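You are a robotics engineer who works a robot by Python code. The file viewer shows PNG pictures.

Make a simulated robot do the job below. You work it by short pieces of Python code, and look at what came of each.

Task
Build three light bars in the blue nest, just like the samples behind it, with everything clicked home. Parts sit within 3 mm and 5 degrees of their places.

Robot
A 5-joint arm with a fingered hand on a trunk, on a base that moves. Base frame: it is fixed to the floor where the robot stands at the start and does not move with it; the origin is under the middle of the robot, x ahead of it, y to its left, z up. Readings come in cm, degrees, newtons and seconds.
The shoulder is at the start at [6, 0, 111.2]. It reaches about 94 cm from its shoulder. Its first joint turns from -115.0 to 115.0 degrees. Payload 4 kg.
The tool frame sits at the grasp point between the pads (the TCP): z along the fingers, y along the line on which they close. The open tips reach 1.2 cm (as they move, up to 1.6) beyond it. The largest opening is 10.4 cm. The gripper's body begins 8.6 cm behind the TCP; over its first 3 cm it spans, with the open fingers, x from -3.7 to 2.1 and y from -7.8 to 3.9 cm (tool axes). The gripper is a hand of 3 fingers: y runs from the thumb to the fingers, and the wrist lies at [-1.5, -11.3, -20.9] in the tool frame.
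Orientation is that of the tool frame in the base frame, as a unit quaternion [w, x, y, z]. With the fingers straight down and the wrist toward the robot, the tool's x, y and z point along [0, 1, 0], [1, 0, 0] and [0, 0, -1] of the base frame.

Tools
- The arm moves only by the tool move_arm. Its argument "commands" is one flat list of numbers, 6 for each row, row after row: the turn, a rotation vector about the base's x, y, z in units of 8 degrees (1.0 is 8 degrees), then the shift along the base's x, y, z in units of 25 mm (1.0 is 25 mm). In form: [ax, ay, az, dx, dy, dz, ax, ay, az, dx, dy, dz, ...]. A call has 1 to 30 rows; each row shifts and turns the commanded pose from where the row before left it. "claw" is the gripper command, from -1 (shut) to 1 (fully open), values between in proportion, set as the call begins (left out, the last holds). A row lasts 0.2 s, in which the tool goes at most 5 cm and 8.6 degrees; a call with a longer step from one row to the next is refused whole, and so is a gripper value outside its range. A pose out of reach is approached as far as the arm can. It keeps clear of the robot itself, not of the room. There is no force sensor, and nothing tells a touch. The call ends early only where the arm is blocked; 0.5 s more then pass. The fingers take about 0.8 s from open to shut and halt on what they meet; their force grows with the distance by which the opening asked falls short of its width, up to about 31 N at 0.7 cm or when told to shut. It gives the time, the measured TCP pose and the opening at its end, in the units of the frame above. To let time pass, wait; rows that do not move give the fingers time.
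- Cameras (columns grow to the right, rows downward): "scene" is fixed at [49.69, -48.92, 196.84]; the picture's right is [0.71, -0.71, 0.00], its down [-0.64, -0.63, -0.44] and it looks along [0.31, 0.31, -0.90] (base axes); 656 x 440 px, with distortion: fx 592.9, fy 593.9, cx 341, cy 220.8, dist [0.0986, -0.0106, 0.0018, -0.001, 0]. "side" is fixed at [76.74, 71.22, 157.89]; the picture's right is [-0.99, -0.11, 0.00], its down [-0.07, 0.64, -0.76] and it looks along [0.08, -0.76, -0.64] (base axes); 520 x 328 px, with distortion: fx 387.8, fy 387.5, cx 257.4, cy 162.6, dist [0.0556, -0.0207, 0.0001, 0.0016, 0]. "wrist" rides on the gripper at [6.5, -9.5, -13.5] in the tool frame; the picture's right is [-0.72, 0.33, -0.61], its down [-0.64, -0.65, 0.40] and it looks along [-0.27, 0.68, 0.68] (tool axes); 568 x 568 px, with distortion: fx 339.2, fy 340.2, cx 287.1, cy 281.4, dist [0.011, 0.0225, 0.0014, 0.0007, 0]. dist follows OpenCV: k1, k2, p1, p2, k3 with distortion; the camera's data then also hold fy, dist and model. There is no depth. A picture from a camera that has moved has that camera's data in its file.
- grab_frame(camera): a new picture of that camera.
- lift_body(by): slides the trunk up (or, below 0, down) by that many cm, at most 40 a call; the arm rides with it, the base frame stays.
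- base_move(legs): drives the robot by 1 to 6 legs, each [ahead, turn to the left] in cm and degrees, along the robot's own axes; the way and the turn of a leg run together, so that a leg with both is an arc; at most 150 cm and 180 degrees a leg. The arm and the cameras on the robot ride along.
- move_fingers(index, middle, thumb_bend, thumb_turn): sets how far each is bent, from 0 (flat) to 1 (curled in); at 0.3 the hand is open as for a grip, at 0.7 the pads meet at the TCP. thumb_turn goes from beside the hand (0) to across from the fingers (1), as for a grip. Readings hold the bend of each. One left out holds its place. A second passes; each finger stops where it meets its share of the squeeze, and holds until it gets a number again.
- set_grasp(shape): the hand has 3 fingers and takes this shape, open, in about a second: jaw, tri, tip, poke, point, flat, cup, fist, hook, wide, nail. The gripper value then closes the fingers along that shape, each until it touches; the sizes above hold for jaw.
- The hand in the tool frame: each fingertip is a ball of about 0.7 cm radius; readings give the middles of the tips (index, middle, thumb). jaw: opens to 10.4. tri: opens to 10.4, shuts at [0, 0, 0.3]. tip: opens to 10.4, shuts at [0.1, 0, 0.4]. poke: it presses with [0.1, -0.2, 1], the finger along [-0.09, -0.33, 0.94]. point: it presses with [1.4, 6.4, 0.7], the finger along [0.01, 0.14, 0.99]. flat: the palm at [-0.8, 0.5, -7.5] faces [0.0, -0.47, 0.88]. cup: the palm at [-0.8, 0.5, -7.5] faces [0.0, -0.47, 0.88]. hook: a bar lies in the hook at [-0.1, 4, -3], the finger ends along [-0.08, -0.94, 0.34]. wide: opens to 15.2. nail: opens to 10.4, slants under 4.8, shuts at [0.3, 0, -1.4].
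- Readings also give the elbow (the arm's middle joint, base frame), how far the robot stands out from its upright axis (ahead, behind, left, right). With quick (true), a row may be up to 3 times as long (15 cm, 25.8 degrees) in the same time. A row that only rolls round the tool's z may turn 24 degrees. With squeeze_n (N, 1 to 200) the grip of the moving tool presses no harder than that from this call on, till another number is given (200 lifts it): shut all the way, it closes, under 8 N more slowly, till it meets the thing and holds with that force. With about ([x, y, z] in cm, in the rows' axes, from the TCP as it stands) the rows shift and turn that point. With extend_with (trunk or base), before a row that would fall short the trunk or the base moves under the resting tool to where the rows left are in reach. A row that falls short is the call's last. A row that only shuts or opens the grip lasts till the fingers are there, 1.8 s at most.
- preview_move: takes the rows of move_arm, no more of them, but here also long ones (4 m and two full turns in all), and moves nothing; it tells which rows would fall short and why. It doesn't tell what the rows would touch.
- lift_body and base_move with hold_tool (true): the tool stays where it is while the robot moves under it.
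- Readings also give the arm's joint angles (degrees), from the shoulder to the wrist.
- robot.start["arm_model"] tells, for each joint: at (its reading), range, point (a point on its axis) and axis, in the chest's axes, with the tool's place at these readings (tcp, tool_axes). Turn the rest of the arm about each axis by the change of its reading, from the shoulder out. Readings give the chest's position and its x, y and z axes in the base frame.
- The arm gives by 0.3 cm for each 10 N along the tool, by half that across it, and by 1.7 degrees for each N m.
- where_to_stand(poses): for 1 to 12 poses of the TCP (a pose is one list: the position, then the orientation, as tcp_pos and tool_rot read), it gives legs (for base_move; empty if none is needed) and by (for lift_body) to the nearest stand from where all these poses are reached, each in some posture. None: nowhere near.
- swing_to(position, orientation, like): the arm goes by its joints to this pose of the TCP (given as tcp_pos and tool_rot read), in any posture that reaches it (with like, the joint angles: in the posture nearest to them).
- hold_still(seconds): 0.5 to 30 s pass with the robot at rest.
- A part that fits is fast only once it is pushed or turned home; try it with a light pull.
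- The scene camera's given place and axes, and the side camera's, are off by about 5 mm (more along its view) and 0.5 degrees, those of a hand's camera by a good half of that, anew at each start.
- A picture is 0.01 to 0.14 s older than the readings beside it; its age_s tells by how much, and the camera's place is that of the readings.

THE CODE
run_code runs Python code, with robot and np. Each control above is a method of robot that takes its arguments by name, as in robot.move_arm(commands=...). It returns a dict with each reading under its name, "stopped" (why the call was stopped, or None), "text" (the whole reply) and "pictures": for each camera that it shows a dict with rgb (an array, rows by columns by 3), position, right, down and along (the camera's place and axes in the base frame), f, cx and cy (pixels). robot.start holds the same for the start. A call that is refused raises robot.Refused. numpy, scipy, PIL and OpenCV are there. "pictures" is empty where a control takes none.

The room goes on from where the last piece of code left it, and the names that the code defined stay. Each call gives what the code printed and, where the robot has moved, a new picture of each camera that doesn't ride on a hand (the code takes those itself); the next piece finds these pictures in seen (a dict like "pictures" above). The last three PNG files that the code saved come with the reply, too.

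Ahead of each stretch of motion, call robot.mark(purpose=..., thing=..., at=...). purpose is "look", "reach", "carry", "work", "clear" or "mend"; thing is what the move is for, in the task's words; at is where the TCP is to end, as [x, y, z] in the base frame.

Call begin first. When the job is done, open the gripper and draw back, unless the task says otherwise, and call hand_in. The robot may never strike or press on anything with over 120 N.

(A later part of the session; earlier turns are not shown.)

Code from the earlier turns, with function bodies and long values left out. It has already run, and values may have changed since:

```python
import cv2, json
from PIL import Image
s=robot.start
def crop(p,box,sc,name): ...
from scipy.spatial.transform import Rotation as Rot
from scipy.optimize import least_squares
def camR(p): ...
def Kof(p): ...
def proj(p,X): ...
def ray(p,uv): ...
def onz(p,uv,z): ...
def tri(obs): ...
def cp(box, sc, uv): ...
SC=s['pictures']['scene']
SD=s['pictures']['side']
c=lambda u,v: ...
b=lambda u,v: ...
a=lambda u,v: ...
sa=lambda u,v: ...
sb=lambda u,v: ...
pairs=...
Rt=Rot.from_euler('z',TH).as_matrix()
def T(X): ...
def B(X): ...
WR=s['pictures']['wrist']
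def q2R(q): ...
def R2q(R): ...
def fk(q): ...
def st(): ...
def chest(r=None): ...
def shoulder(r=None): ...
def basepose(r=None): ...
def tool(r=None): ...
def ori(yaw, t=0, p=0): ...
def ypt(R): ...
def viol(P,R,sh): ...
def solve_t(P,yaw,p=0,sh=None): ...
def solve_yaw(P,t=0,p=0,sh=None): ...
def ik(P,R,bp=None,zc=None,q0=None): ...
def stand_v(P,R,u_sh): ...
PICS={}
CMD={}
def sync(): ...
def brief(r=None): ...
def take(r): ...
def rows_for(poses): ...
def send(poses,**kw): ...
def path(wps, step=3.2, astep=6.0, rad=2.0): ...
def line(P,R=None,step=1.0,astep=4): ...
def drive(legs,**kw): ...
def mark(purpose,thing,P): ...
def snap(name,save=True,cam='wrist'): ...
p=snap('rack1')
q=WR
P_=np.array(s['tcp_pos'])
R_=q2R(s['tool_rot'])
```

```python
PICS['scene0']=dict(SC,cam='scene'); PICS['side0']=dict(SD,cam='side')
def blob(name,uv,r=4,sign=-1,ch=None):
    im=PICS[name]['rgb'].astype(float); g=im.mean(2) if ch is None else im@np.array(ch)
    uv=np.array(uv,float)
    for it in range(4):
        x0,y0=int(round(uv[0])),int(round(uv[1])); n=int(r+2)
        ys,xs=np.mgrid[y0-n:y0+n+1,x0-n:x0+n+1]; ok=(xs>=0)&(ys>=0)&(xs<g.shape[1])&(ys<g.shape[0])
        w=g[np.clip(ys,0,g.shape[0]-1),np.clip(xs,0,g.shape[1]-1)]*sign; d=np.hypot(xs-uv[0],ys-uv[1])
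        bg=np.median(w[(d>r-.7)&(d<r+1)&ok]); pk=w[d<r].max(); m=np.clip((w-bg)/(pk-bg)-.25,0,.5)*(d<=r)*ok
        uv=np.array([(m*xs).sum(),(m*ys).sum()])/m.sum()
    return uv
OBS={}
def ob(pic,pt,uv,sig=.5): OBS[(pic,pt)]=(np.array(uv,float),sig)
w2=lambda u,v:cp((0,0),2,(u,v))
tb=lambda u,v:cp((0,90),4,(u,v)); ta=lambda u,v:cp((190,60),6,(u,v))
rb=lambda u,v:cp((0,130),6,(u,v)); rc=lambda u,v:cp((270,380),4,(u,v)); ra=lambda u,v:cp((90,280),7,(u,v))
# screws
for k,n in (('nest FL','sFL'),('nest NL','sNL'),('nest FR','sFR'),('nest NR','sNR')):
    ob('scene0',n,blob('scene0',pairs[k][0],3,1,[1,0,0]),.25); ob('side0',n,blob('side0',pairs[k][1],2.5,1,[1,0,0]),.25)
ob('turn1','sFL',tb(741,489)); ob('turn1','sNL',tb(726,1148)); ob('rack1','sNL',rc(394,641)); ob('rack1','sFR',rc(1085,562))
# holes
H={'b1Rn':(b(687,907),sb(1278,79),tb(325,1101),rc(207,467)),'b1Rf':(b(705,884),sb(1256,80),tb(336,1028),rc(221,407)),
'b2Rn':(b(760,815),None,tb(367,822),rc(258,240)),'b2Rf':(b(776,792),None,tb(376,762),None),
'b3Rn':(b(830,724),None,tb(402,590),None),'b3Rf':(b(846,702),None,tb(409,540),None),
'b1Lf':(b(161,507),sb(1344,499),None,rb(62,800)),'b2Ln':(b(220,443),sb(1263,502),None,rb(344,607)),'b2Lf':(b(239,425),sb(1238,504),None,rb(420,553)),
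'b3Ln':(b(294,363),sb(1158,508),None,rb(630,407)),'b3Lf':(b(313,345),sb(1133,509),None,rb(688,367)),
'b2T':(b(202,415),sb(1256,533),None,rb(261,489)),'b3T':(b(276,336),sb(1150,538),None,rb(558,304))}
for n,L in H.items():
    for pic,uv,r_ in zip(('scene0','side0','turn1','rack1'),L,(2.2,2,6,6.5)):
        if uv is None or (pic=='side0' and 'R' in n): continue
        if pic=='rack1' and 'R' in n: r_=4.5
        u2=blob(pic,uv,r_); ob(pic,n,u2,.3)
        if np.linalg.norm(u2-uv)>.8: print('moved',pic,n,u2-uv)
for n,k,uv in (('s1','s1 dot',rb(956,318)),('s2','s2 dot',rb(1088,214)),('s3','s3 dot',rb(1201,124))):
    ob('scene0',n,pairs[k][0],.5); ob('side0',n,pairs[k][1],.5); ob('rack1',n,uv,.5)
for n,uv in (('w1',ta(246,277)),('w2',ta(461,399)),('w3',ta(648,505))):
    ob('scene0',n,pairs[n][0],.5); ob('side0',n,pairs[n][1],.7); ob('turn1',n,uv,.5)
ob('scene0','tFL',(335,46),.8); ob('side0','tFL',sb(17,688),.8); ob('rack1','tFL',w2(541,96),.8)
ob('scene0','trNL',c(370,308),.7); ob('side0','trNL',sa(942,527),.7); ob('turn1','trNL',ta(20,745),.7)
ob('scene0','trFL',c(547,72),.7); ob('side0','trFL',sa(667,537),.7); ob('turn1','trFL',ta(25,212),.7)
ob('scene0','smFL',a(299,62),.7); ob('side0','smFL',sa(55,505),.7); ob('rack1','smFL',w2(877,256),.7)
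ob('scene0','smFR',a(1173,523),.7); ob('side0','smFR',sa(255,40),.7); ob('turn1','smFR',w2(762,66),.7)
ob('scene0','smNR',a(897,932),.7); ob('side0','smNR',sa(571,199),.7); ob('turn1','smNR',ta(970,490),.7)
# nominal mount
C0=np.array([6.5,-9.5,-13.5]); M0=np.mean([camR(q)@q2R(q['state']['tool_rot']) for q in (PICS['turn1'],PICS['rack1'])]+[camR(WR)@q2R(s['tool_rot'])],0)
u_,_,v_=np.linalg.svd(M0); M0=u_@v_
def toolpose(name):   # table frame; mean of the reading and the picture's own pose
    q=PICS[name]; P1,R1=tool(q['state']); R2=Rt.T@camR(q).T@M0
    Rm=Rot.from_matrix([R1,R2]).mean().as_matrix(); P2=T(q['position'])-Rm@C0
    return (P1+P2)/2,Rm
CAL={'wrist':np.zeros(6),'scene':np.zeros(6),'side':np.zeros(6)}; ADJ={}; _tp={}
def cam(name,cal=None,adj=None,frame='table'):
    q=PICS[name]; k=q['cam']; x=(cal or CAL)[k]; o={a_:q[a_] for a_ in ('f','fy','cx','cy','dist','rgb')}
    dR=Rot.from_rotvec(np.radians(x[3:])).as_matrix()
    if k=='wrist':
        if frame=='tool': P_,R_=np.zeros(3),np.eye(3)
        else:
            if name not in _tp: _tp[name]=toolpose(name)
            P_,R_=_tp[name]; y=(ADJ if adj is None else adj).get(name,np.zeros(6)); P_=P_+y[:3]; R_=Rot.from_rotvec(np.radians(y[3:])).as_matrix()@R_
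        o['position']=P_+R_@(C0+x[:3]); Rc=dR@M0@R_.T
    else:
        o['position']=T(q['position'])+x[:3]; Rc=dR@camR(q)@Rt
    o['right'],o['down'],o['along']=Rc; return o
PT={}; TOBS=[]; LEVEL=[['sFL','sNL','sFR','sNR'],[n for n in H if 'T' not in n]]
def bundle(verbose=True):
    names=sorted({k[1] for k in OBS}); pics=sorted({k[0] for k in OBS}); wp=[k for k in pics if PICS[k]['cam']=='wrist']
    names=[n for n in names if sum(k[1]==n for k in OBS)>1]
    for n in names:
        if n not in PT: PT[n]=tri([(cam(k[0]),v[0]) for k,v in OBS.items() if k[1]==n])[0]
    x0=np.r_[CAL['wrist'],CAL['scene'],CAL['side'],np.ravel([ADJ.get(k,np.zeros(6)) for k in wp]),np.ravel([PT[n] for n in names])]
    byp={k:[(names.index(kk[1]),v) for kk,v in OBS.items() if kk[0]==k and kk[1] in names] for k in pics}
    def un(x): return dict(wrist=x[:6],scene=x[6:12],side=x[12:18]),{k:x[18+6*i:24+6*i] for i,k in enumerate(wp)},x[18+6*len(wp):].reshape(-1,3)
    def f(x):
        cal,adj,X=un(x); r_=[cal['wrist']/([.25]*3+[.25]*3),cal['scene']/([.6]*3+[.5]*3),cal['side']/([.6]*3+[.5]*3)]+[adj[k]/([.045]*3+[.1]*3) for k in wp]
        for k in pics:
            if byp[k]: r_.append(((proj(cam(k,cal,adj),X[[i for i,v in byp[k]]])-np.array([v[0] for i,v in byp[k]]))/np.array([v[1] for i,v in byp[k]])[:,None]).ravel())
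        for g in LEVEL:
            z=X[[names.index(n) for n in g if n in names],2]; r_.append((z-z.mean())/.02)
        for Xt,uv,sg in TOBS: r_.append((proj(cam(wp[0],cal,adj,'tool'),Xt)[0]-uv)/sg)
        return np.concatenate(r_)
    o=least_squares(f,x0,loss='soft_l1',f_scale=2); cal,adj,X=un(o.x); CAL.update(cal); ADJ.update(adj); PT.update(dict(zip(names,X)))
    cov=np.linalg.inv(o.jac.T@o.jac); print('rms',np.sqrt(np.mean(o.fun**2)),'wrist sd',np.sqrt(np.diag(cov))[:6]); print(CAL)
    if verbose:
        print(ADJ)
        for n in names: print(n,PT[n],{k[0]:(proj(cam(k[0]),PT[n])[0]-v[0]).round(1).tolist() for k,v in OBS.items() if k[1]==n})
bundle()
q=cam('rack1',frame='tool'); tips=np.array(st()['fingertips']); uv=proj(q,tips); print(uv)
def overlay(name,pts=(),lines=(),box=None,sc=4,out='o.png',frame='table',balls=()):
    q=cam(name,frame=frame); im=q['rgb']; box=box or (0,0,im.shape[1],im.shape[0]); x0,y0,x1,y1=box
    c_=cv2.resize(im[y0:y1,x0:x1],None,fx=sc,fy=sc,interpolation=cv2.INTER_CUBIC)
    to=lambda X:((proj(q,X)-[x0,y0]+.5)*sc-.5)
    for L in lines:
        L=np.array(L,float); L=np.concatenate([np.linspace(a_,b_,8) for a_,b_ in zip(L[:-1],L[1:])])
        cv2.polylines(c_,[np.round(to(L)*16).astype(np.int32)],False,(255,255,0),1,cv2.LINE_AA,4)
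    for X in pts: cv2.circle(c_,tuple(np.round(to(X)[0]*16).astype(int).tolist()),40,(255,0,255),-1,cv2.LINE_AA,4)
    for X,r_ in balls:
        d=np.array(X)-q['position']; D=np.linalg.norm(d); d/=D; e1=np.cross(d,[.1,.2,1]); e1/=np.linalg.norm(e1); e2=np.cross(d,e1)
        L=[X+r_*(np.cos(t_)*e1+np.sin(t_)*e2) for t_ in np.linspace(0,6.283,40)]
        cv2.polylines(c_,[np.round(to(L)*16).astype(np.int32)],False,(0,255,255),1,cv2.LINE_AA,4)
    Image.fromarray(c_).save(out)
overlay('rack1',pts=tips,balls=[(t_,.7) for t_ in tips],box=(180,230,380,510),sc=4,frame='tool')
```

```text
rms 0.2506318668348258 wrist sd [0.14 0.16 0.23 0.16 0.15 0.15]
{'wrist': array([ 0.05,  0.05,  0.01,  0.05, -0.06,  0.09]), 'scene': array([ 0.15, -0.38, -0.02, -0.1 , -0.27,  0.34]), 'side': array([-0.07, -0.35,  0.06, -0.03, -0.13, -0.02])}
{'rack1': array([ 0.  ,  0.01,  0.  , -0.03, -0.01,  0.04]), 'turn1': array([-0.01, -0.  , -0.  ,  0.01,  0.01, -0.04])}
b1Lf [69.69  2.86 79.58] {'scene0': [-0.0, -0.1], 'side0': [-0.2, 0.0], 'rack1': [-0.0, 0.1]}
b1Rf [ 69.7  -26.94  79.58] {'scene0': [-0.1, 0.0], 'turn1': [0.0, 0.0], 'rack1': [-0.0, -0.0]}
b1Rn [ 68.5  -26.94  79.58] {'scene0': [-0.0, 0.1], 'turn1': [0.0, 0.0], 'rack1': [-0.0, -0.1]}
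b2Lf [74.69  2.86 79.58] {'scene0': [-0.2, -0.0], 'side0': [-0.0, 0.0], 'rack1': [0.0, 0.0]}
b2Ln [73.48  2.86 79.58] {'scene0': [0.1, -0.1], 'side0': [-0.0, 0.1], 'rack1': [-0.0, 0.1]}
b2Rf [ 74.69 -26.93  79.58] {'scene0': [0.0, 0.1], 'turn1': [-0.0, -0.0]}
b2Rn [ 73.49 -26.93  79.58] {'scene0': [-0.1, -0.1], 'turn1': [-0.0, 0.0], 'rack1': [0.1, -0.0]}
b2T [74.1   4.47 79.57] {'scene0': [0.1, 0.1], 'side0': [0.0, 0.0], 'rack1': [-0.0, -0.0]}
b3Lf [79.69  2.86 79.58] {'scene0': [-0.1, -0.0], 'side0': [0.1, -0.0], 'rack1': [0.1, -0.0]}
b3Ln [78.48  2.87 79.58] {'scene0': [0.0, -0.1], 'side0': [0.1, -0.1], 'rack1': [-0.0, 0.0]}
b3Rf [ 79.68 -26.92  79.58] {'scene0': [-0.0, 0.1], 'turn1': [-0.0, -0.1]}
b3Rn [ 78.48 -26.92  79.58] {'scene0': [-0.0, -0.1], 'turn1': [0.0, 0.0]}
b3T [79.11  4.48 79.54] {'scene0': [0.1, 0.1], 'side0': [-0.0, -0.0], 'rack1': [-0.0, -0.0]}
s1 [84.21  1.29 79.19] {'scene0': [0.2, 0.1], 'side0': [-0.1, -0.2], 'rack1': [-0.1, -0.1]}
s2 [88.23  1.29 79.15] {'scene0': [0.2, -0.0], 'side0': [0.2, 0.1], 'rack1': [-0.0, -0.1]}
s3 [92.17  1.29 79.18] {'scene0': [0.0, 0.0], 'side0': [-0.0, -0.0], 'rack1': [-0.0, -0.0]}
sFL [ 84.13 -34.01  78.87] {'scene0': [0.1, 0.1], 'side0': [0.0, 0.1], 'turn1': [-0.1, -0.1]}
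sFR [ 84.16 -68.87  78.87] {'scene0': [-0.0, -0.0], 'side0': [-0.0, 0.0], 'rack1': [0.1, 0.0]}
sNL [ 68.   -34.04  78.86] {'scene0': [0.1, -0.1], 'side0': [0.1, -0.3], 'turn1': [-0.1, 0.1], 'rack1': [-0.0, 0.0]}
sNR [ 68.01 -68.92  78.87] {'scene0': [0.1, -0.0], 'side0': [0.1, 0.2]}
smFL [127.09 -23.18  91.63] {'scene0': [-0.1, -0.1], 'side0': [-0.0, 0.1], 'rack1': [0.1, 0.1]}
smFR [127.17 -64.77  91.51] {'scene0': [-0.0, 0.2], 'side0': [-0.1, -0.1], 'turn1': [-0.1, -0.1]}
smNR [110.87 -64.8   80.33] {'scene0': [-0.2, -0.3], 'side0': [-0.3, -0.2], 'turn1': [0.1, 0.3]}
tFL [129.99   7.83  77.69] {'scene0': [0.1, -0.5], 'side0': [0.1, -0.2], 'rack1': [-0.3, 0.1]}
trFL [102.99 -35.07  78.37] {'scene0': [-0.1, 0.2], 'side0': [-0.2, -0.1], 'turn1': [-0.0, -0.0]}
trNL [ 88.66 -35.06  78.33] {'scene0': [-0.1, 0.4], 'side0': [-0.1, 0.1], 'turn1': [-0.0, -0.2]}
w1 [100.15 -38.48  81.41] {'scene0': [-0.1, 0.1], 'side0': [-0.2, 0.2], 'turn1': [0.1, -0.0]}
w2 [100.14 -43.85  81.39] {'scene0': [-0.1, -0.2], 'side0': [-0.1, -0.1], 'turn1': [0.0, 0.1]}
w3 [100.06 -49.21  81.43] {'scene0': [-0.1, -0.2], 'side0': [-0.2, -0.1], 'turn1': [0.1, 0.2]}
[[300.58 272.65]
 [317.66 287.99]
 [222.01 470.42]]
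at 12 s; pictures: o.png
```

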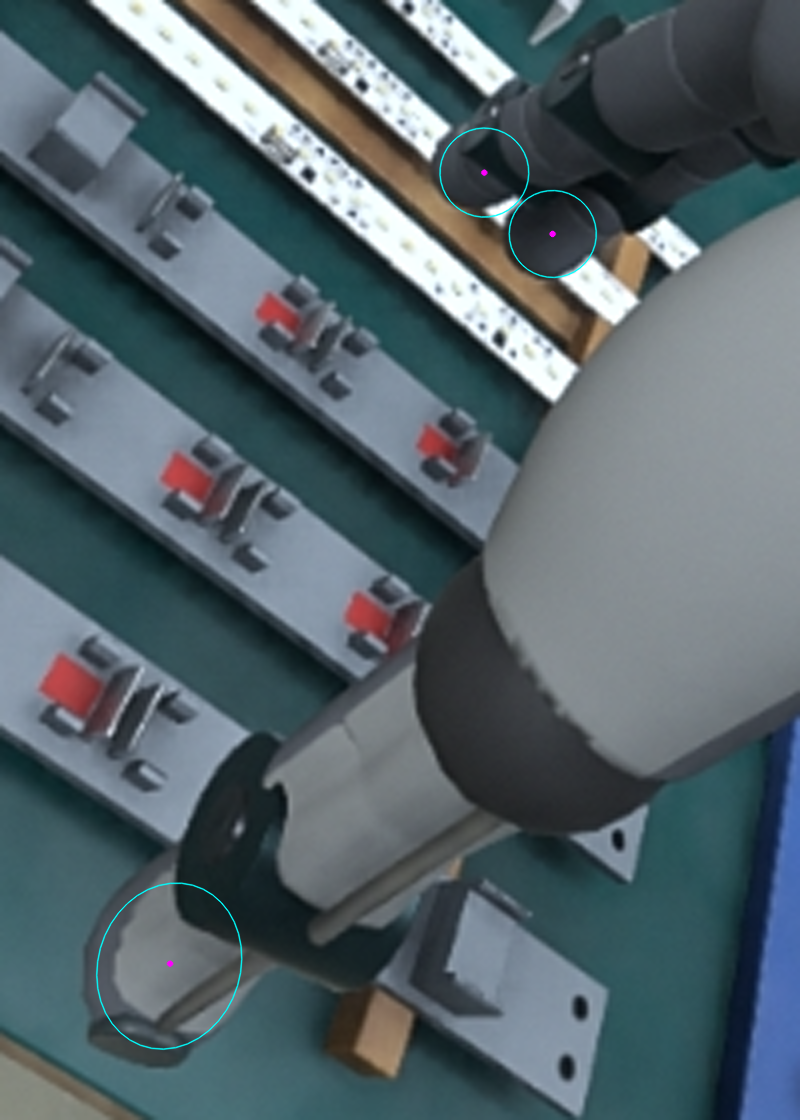

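```python
q=cam('rack1'); q1=cam('turn1')
Z=79.58
def m(q,f,pts,z,off=(0,0,0)):
    return (onz(q,[f(*x) for x in pts],z)-np.array(off)).round(2).tolist()
o2=(74.09,-12.035,Z); o1=(69.095,-12.035,Z); o3=(79.085,-12.035,Z)
print('b2 corners',m(q,rb,[(414,490),(243,601),(254,424),(157,483)],Z,o2))
print('b2 R corners',m(q1,tb,[(421,737),(405,862)],Z,o2))
print('pad L foot',m(q,rb,[(522,772),(612,842)],Z,o2),'pad M foot',m(q,ra,[(145,560),(262,637)],Z,o1),'padR foot',m(q1,tb,[(33,800),(142,812)],Z,o2))
print('red',m(q,ra,[(737,795),(698,852),(775,905),(810,848)],Z,o1))
print('clip feet',m(q,ra,[(440,735),(485,765),(517,618),(565,650),(700,910),(745,938),(845,1005),(885,1035),(412,693),(428,705),(778,940),(820,968)],Z,o1))
def hgt(q,uv,X):  # height at which the ray passes over X
    d=ray(q,uv)[0]; o_=q['position']; t_=((X[:2]-o_[:2])@d[:2])/(d[:2]@d[:2]); Y=o_+t_*d; return Y
for foot,top in (((145,560),(185,517)),((262,637),(305,597)),((428,705),(447,678))):
    X=onz(q,ra(*foot),Z)[0]; print(hgt(q,ra(*top),X)-o1)
X=onz(q,rb(243,601),Z)[0]; print('thick',hgt(q,rb(240,618),X)-o2)
print('pad R tri',[tri([(q1,tb(*u)),(q,rc(*v))])[0]-o1 for u,v in (((108,961),(170,315)),((387,994),(247,388)),((367,1142),(219,517)))])
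print('nest corner top',tri([(q1,tb(676,1192)),(q,rc(358,672))]),'bottom',tri([(q1,tb(662,1198)),(q,rc(334,660))]))
crop(PICS['turn1'],(180,205,300,390),7,'a.png')
crop(PICS['rack1'],(365,390,460,555),8,'b.png')
crop(PICS['rack1'],(490,480,568,568),10,'c.png')
```

```text
b2 corners [[1.28, 15.55, 0.0], [-1.3, 15.57, 0.0], [0.66, 17.16, 0.0], [-0.73, 17.14, 0.0]]
b2 R corners [[1.29, -15.56, 0.0], [-1.26, -15.58, 0.0]]
pad L foot [[-0.96, 12.18, 0.0], [-0.99, 10.87, 0.0]] pad M foot [[-0.99, 6.15, 0.0], [-0.99, 4.79, 0.0]] padR foot [[-1.0, -10.35, 0.0], [-0.97, -11.7, 0.0]]
red [[0.4, -0.36, 0.0], [-0.34, -0.3, 0.0], [-0.34, -1.37, 0.0], [0.38, -1.41, 0.0]]
clip feet [[-0.82, 2.74, 0.0], [-0.82, 2.17, 0.0], [0.61, 2.77, 0.0], [0.62, 2.14, 0.0], [-0.82, -0.65, 0.0], [-0.8, -1.25, 0.0], [-0.79, -2.64, 0.0], [-0.82, -3.22, 0.0], [-0.63, 3.23, 0.0], [-0.64, 3.02, 0.0], [-0.62, -1.59, 0.0], [-0.62, -2.18, 0.0]]
[-0.99  6.19  1.54]
[-0.97  4.84  1.52]
[-0.59  3.14  0.76]
thick [-1.29 15.56 -0.4 ]
pad R tri [array([  0.96, -11.69,   1.58]), array([  1.31, -15.6 ,  -0.06]), array([ -1.24, -15.62,  -0.09])]
nest corner top (array([ 67.12, -33.12,  78.79]), [array([0.03, 0.7 ]), array([ 0.1 , -0.73])]) bottom (array([ 67.21, -33.13,  78.03]), [array([-0.  , -0.05]), array([-0.01,  0.05])])
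at 12 s; pictures: a.png, b.png, c.png
```

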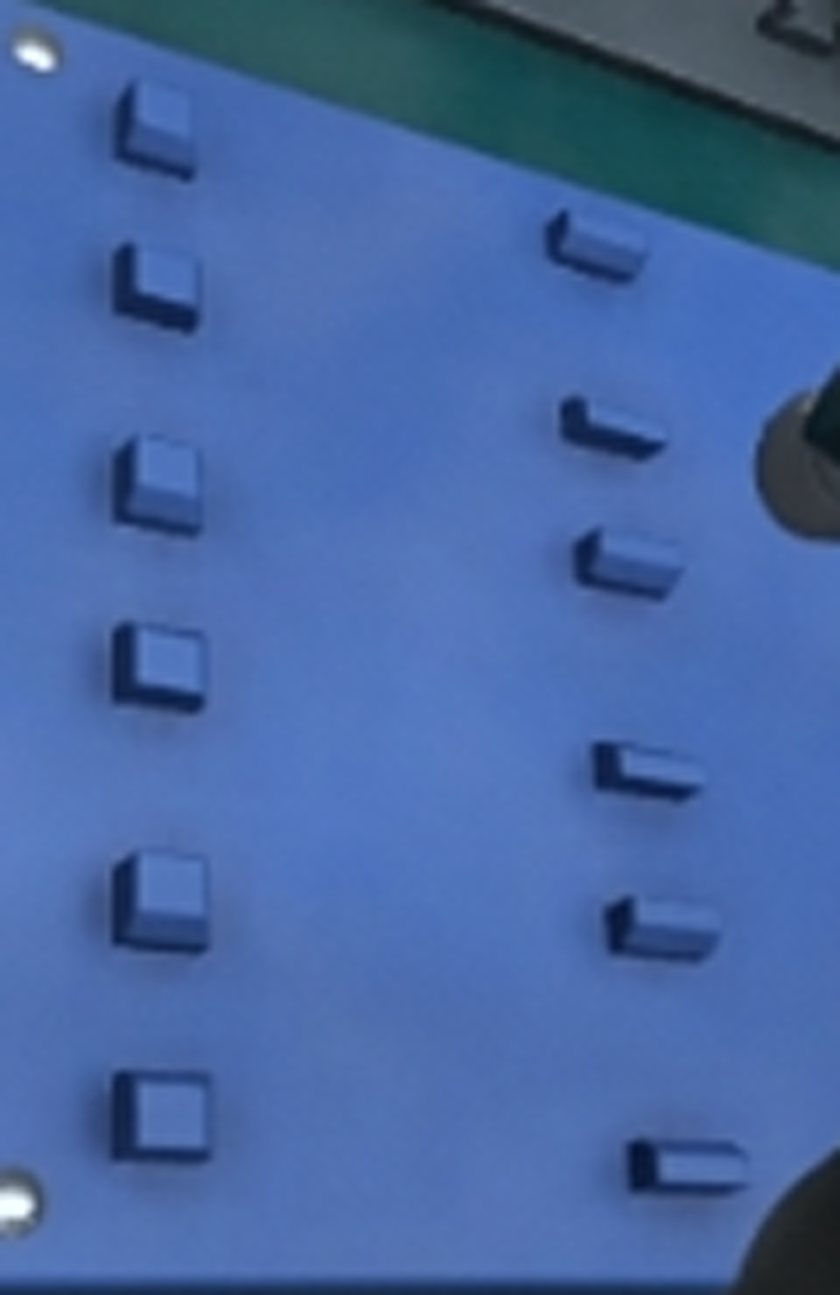

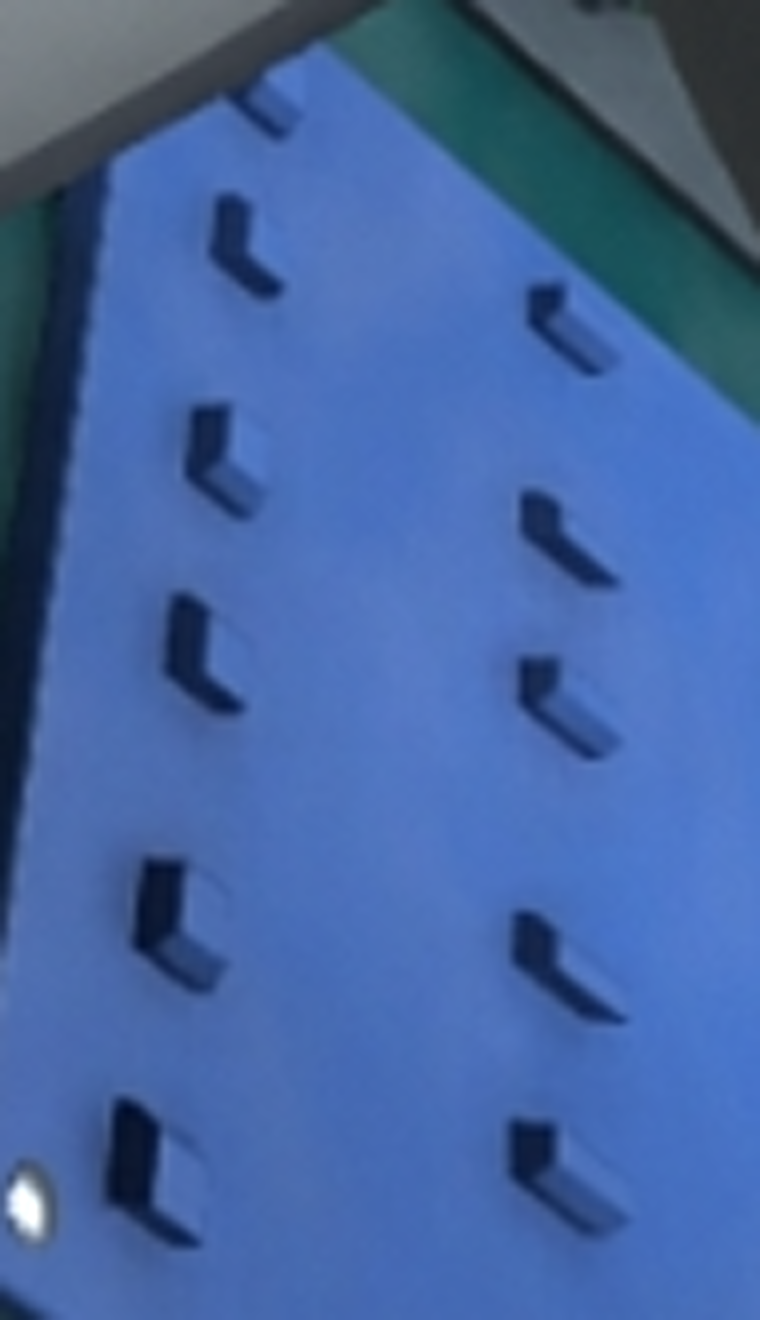

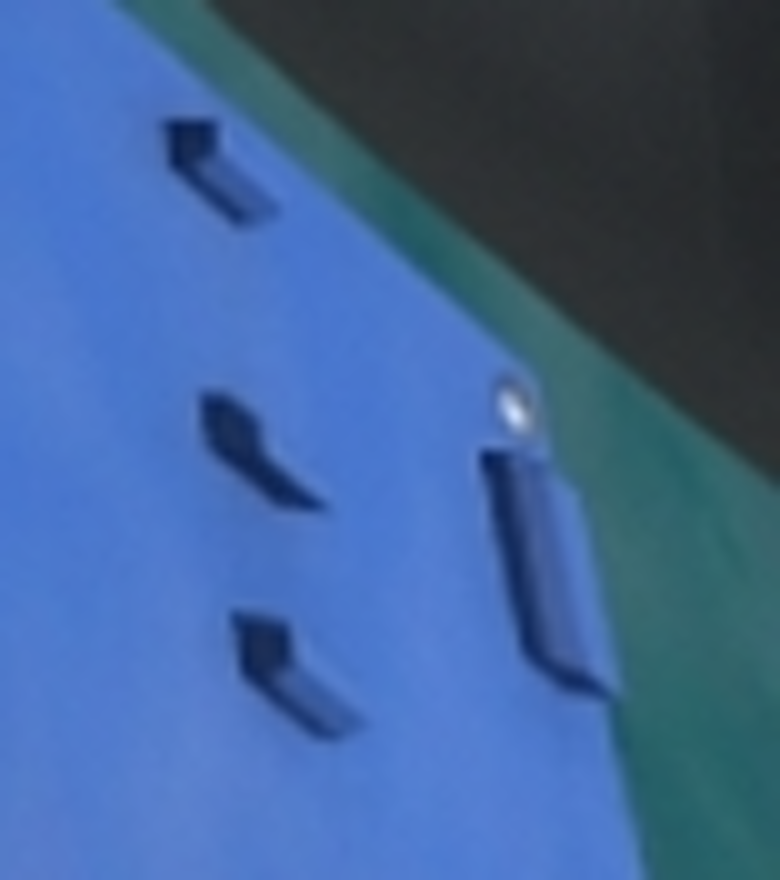

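```python
ZN=78.79
n1=lambda u,v:cp((180,205),7,(u,v)); n2=lambda u,v:cp((365,390),8,(u,v)); n3=lambda u,v:cp((490,480),10,(u,v))
print('left blocks, near-left foot',m(q1,n1,[(113,155),(111,308),(112,520),(112,698),(112,946),(111,1160)],ZN))
print('left blocks, far-left foot',m(q1,n1,[(117,100),(114,255),(114,460),(114,632),(114,875),(112,1077)],ZN))
print('left blocks, near-right foot',m(q1,n1,[(190,181),(190,334),(196,538),(198,713),(203,955),(206,1164)],ZN))
print('side guides NL foot',m(q1,n1,[(548,255),(560,432),(574,581),(593,785),(607,951),(627,1190)],ZN))
print('side guides FL foot',m(q1,n1,[(545,228),(560,405),(574,552),(594,750),(606,915),(628,1145)],ZN))
print('side guides NR foot',m(q1,n1,[(628,285),(646,461),(665,600),(685,802),(703,963),(727,1195)],ZN))
print('r: left NL',m(q,n2,[(208,253),(183,468),(163,662),(133,944),(106,1196)],ZN))
print('r: side NL',m(q,n2,[(528,315),(519,527),(518,700),(512,957),(508,1172)],ZN))
print('r: side2 NL',m(q,n3,[(168,165),(203,445),(238,665)],ZN),'NR',m(q,n3,[(243,228),(285,508),(325,742)],ZN),'stop',m(q,n3,[(480,455),(522,655),(560,690)],ZN))
print('heights',tri([(q1,n1(135,1072)),(q,n2(156,1128))]),tri([(q1,n1(211,1152)),(q,n2(203,1246))]),tri([(q1,n1(657,1183)),(q,n2(553,1168))]),tri([(q1,n1(634,898)),(q,n2(560,935))]))
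qs=cam('scene0')
print('stops',m(qs,c,[(958,908),(987,857),(884,1034),(916,980),(808,1166),(841,1106)],ZN+.2))
# top view
def ortho(name,z,u0,u1,v0,v1,res=.03):
    q=cam(name); U,V=np.meshgrid(np.arange(u1,u0,-res),np.arange(v1,v0,-res),indexing='ij')
    uv=proj(q,np.c_[U.ravel(),V.ravel(),np.full(U.size,z)]).reshape(U.shape+(2,)).astype(np.float32)
    return cv2.remap(q['rgb'],uv[...,0],uv[...,1],cv2.INTER_CUBIC)
def grid(im,u0,u1,v0,v1,res,stp=1):
    im=im.copy()
    for u in np.arange(np.ceil(u0),u1,stp):
        y=int(round((u1-u)/res)); cv2.line(im,(0,y),(12,y),(255,255,0),1); cv2.putText(im,f'{u:g}',(14,y+4),0,.4,(255,255,0),1)
    for v in np.arange(np.ceil(v0),v1,stp):
        x=int(round((v1-v)/res)); cv2.line(im,(x,0),(x,12),(255,255,0),1); cv2.putText(im,f'{v:g}',(x-12,24),0,.35,(255,255,0),1)
    return im
Image.fromarray(grid(ortho('scene0',ZN+.3,66,86,-71,-32),66,86,-71,-32,.03)).save('a.png')
Image.fromarray(grid(ortho('turn1',ZN,66,86,-50,-32,.02),66,86,-50,-32,.02)).save('b.png')
```

```text
left blocks, near-left foot [[82.8, -35.21, 78.79], [80.23, -35.19, 78.79], [76.95, -35.23, 78.79], [74.41, -35.25, 78.79], [71.14, -35.27, 78.79], [68.55, -35.28, 78.79]]
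left blocks, far-left foot [[83.78, -35.26, 78.79], [81.11, -35.23, 78.79], [77.86, -35.25, 78.79], [75.33, -35.27, 78.79], [72.04, -35.29, 78.79], [69.53, -35.29, 78.79]]
left blocks, near-right foot [[82.75, -36.4, 78.79], [80.14, -36.38, 78.79], [76.94, -36.44, 78.79], [74.38, -36.45, 78.79], [71.13, -36.48, 78.79], [68.54, -36.5, 78.79]]
side guides NL foot [[83.41, -42.75, 78.79], [80.1, -42.69, 78.79], [77.52, -42.72, 78.79], [74.22, -42.75, 78.79], [71.72, -42.74, 78.79], [68.39, -42.74, 78.79]]
side guides FL foot [[83.93, -42.74, 78.79], [80.6, -42.74, 78.79], [78.02, -42.76, 78.79], [74.78, -42.82, 78.79], [72.26, -42.78, 78.79], [69.0, -42.82, 78.79]]
side guides NR foot [[83.31, -44.35, 78.79], [79.98, -44.35, 78.79], [77.53, -44.45, 78.79], [74.18, -44.43, 78.79], [71.69, -44.46, 78.79], [68.36, -44.46, 78.79]]
r: left NL [[80.22, -35.28, 78.79], [77.04, -35.29, 78.79], [74.48, -35.34, 78.79], [71.17, -35.37, 78.79], [68.57, -35.37, 78.79]]
r: side NL [[83.47, -42.83, 78.79], [80.03, -42.76, 78.79], [77.56, -42.85, 78.79], [74.22, -42.85, 78.79], [71.73, -42.85, 78.79]]
r: side2 NL [[83.31, -60.08, 78.79], [79.93, -60.01, 78.79], [77.59, -60.11, 78.79]] NR [[83.34, -61.92, 78.79], [80.01, -61.92, 78.79], [77.53, -62.01, 78.79]] stop [[83.05, -67.71, 78.79], [80.75, -67.8, 78.79], [80.71, -68.71, 78.79]]
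heights (array([ 69.32, -35.23,  79.54]), [array([0.03, 0.91]), array([ 0.15, -0.92])]) (array([ 68.49, -36.18,  79.55]), [array([0.01, 0.14]), array([ 0.02, -0.15])]) (array([ 69.49, -40.92,  81.15]), [array([ -6.63, -17.94]), array([ 3.74, 22.61])]) (array([ 73.23, -42.38,  79.84]), [array([ -2.05, -10.63]), array([-0.08, 11.85])])
stops [[80.81, -67.8, 78.99], [83.23, -67.77, 78.99], [74.95, -67.78, 78.99], [77.44, -67.79, 78.99], [69.09, -67.78, 78.99], [71.69, -67.74, 78.99]]
at 12 s; pictures: a.png, b.png
```

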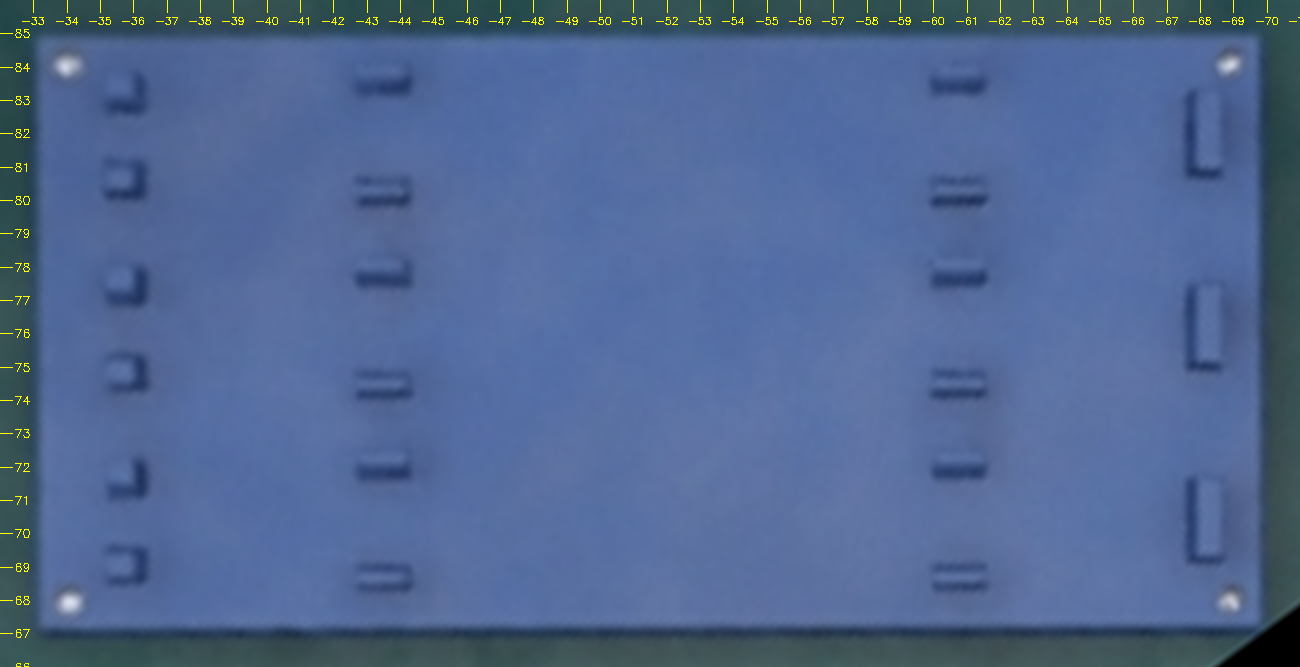

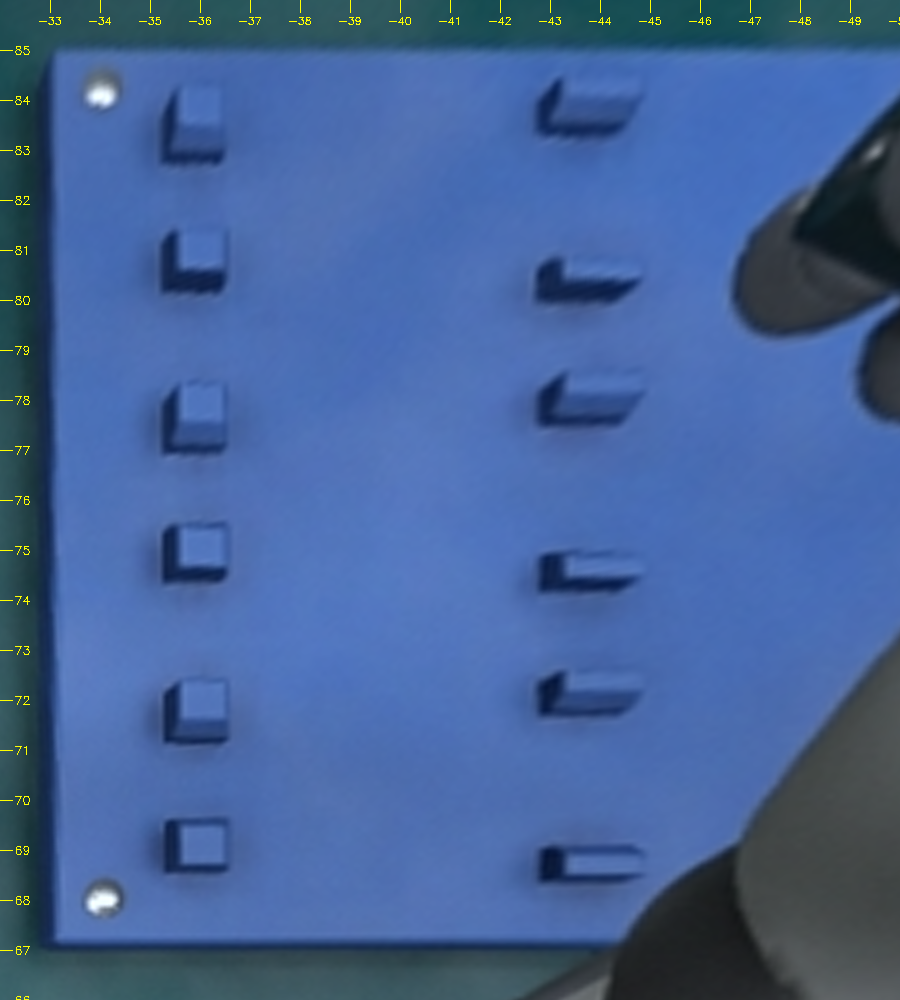

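```python
def claw(g): return float(np.clip(g/10.4*2-1,-1,1))
def goto(P,yaw,p=0,via=(),**kw):
    t_=solve_t(P,yaw,p); return path(list(via)+[(P,t_,p)],**kw)
mark('reach','light bar base',[69.1,-11.3,80.2])
r=send(goto([69.1,-11.3,82.6],0,step=2.5),claw=claw(3.6)); print(r['fingertips'],r['bend'])
p=snap('rack2')
P,R=toolpose('rack2'); tips=P+np.array(r['fingertips'])@R.T; print(tips)
def boxl(c_,d):
    x,y,z=d; c_=np.array(c_,float); L=[]
    for sz in (-1,1): L.append([c_+[a_*x/2,b_*y/2,sz*z/2] for a_,b_ in ((-1,-1),(1,-1),(1,1),(-1,1),(-1,-1))])
    for a_,b_ in ((-1,-1),(1,-1),(1,1),(-1,1)): L.append([c_+[a_*x/2,b_*y/2,-z/2],c_+[a_*x/2,b_*y/2,z/2]])
    return L
overlay('rack2',balls=[(t_,.7) for t_ in tips],lines=boxl([69.095,-12.035,79.38],[2.6,31.2,.4])+boxl([74.09,-12.035,79.38],[2.6,31.2,.4]),box=(100,250,420,560),sc=4)
```

```text
t=13.5 P=[ 69.32 -11.22  82.58] ypt=[-0.3  0.1  0.2] err=[ 0.22  0.08 -0.02] gap=3.57 base=[ 29.28 -18.76  89.69] zc=111.3 stop=None
[[0.58, 2.31, 0.38], [-1.18, 2.42, 0.43], [0.08, -2.54, 0.3]] [0.58, 0.57, 0.56, 1.0]
[[ 71.64 -10.67  82.23]
 [ 71.74 -12.43  82.17]
 [ 66.79 -11.15  82.32]]
at 13 s; pictures: scene, side, w.png, o.png
```

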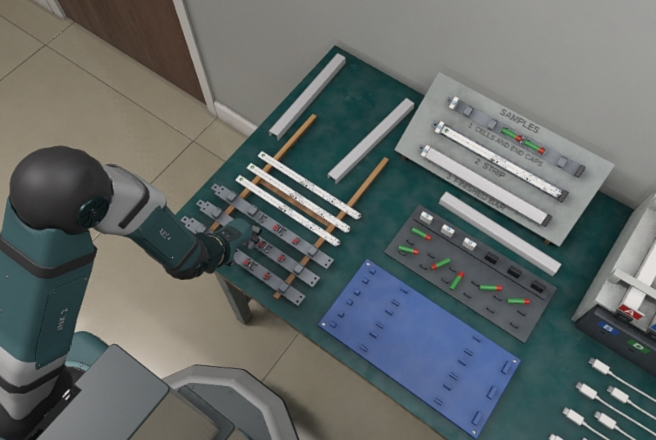

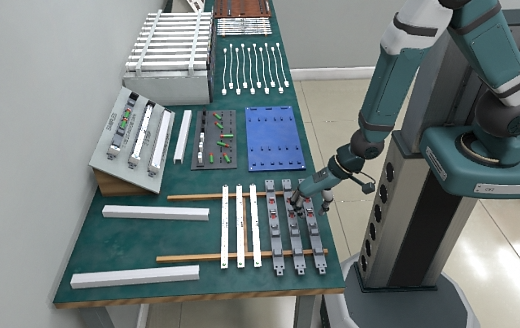

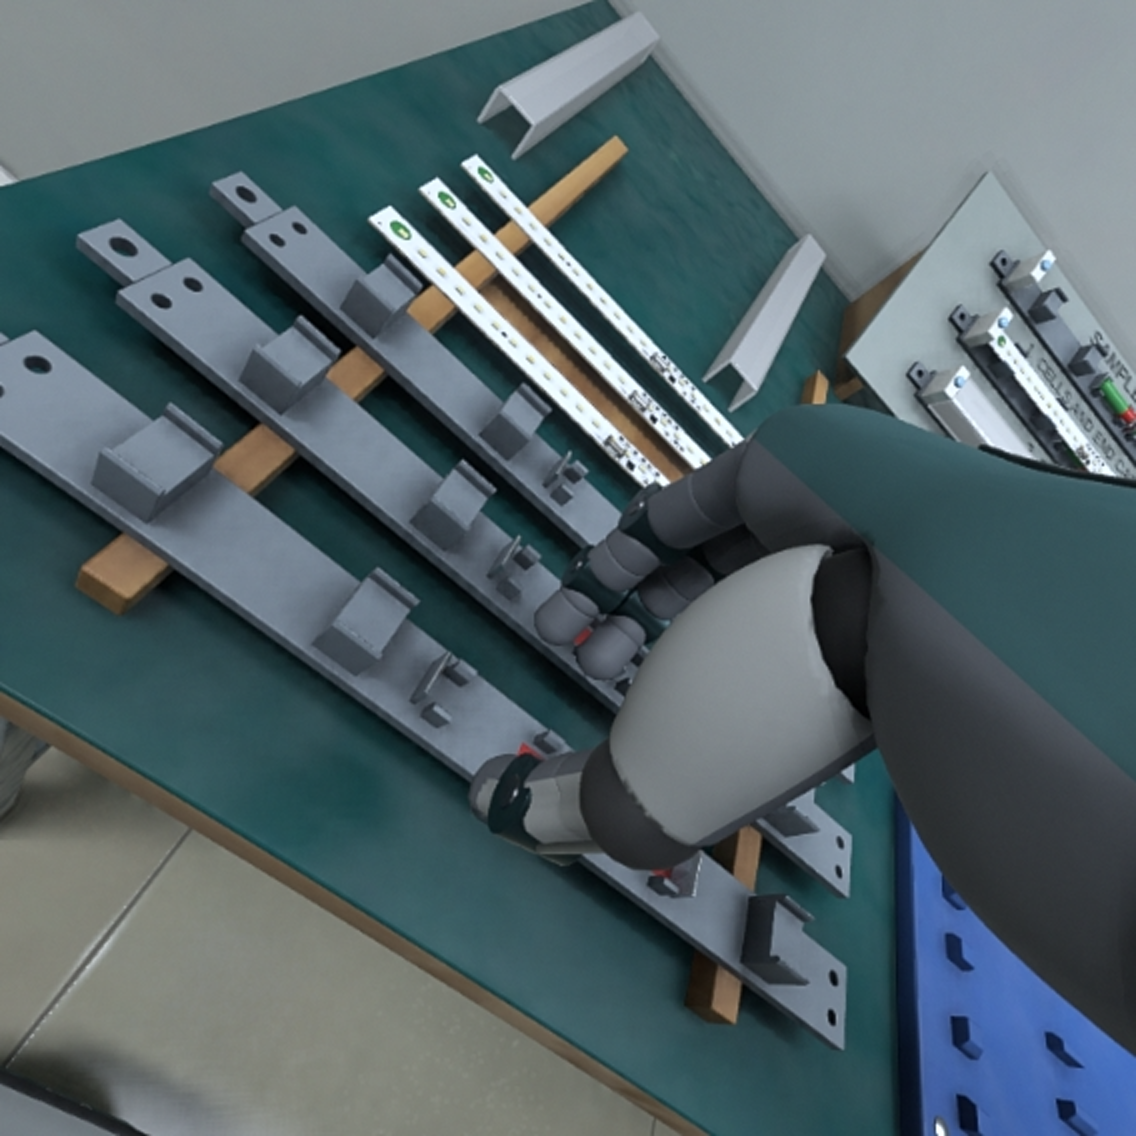

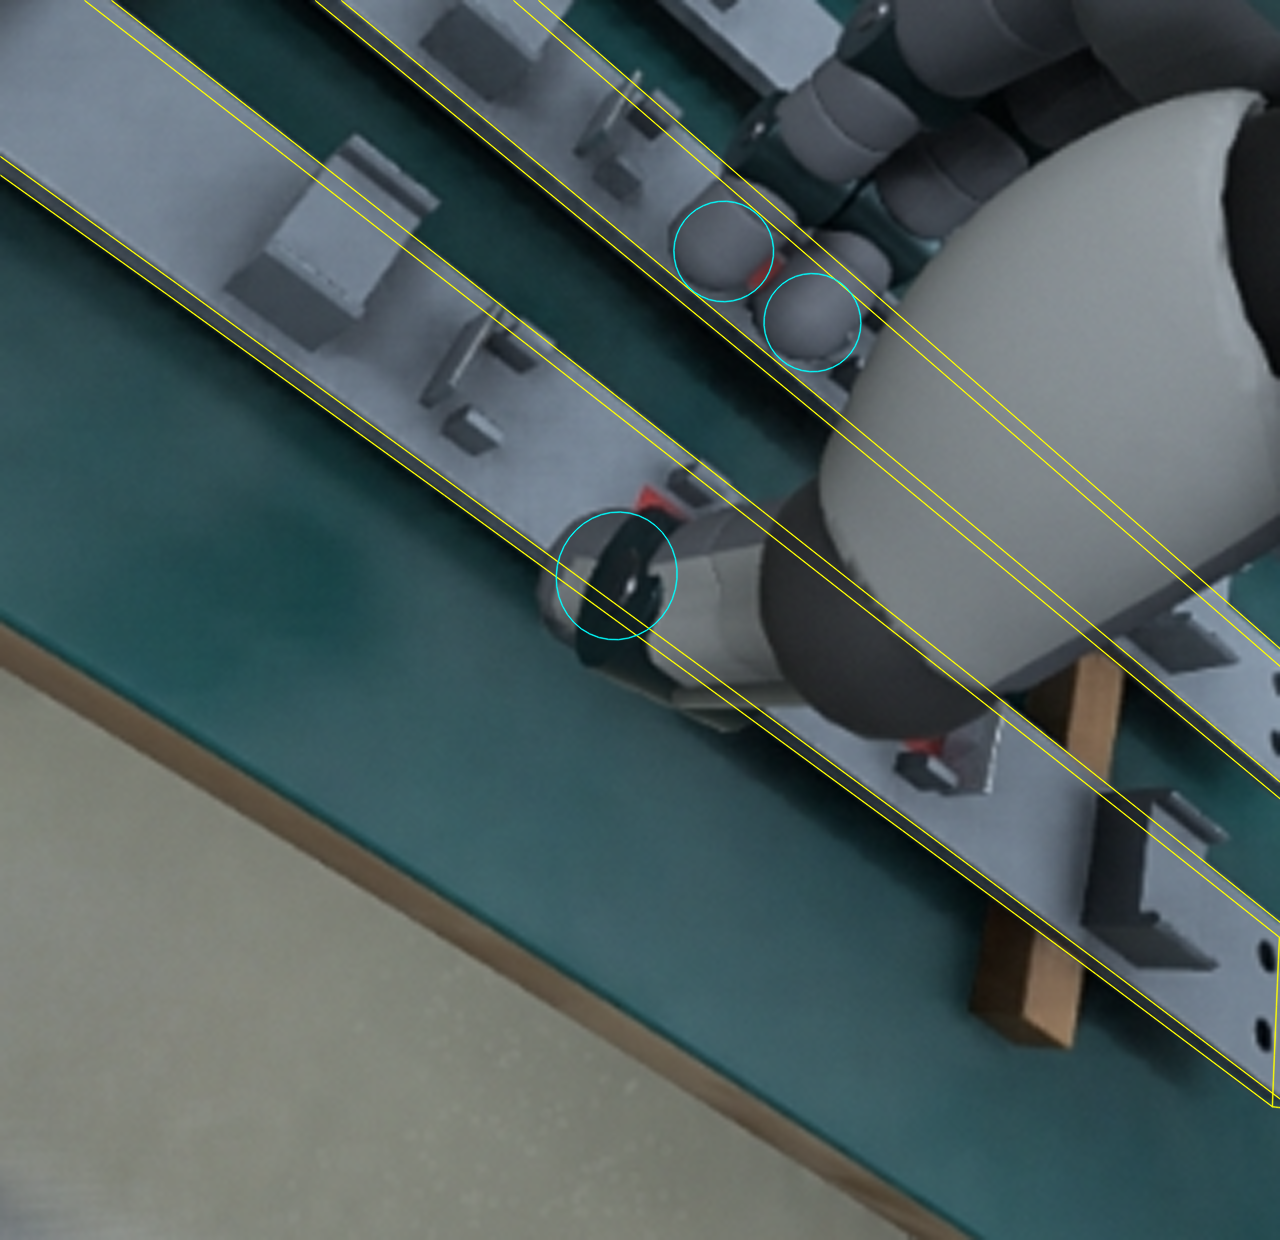

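```python
def auto(name,pts,rad=.25,tol=3,sign=-1):
    q=cam(name)
    for n in pts:
        uv=proj(q,PT[n])[0]; D=np.linalg.norm(PT[n]-q['position']); r_=rad*340/D*1.25+1.5
        if not(r_<uv[0]<567-r_ and r_<uv[1]<567-r_): continue
        u2=blob(name,uv,r_,sign)
        if np.linalg.norm(u2-uv)<tol: ob(name,n,u2,.3)
        print(n,(u2-uv).round(1),end='; ')
    print()
auto('rack2',['b1Lf','b2Lf','b2Ln','b3Lf','b3Ln','b1Rf','b1Rn','b2Rn','b2Rf']); auto('rack2',['b2T','b3T'],.33)
ob('rack2','smFL',w2(989,171),.7)
bundle(False)
def truepose(name):
    P_,R_=toolpose(name); y=ADJ.get(name,np.zeros(6)); return P_+y[:3],Rot.from_rotvec(np.radians(y[3:])).as_matrix()@R_
P,R=truepose('rack2'); print(P,ypt(R)); print({k:PT[k] for k in ('b1Lf','b1Rf','b1Rn','sNL')})
def rebase(P,R=None):   # let the tracked command stand for the measured pose
    CMD['P']=np.array(P,float)
    if R is not None: CMD['R']=R
rebase(P)
uc=(PT['b1Rf'][0]+PT['b1Rn'][0])/2; zt=PT['b1Rf'][2]
r=send(line([uc+.08,-11.3,zt+.24],step=1.0))
r=send(line(CMD['P']),claw=-1,squeeze_n=12); print(r['fingertips'],r['bend'])
p=snap('g1')
```

```text
b1Lf [-0.1 -0.4]; b2Lf [-0.3  0.2]; b2Ln [-0.3 -0.1]; b3Lf [-0.7  0.4]; b3Ln [-0.5  0.3]; b1Rf [-1.3 -1. ]; b1Rn [-1.3 -1.1]; b2Rn [-1.2 -0.8]; b2Rf [-1.4 -0.6]; 
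b2T [-0.2  0.2]; b3T [-0.3  0.3]; 
rms 0.26917832355855453 wrist sd [0.14 0.14 0.23 0.15 0.14 0.14]
{'wrist': array([ 0.08,  0.05,  0.05,  0.  , -0.13,  0.07]), 'scene': array([ 0.03, -0.42,  0.15, -0.14, -0.31,  0.34]), 'side': array([-0.  , -0.13,  0.15, -0.04, -0.11, -0.06])}
[ 69.31 -11.26  82.64] [-0.24  0.01  0.16]
{'b1Lf': array([69.77,  2.93, 79.47]), 'b1Rf': array([ 69.76, -26.94,  79.47]), 'b1Rn': array([ 68.56, -26.95,  79.47]), 'sNL': array([ 68.06, -34.06,  78.75])}
t=14.6 P=[ 69.48 -11.56  80.42] ypt=[ 0.1 -0.4 -1.4] err=[ 0.24 -0.26  0.71] gap=3.51 base=[ 29.2  -18.67  89.7 ] zc=111.13 stop=None
t=15.7 P=[ 69.41 -11.57  80.22] ypt=[ 0.1 -0.4 -1.4] err=[ 0.17 -0.27  0.51] gap=2.36 base=[ 29.23 -18.69  89.67] zc=111.09 stop=None
[[0.55, 1.61, 0.43], [-0.95, 1.86, 0.35], [-0.01, -2.01, 0.26]] [0.62, 0.62, 0.6, 1.0]
at 16 s; pictures: scene, side, w.png
```

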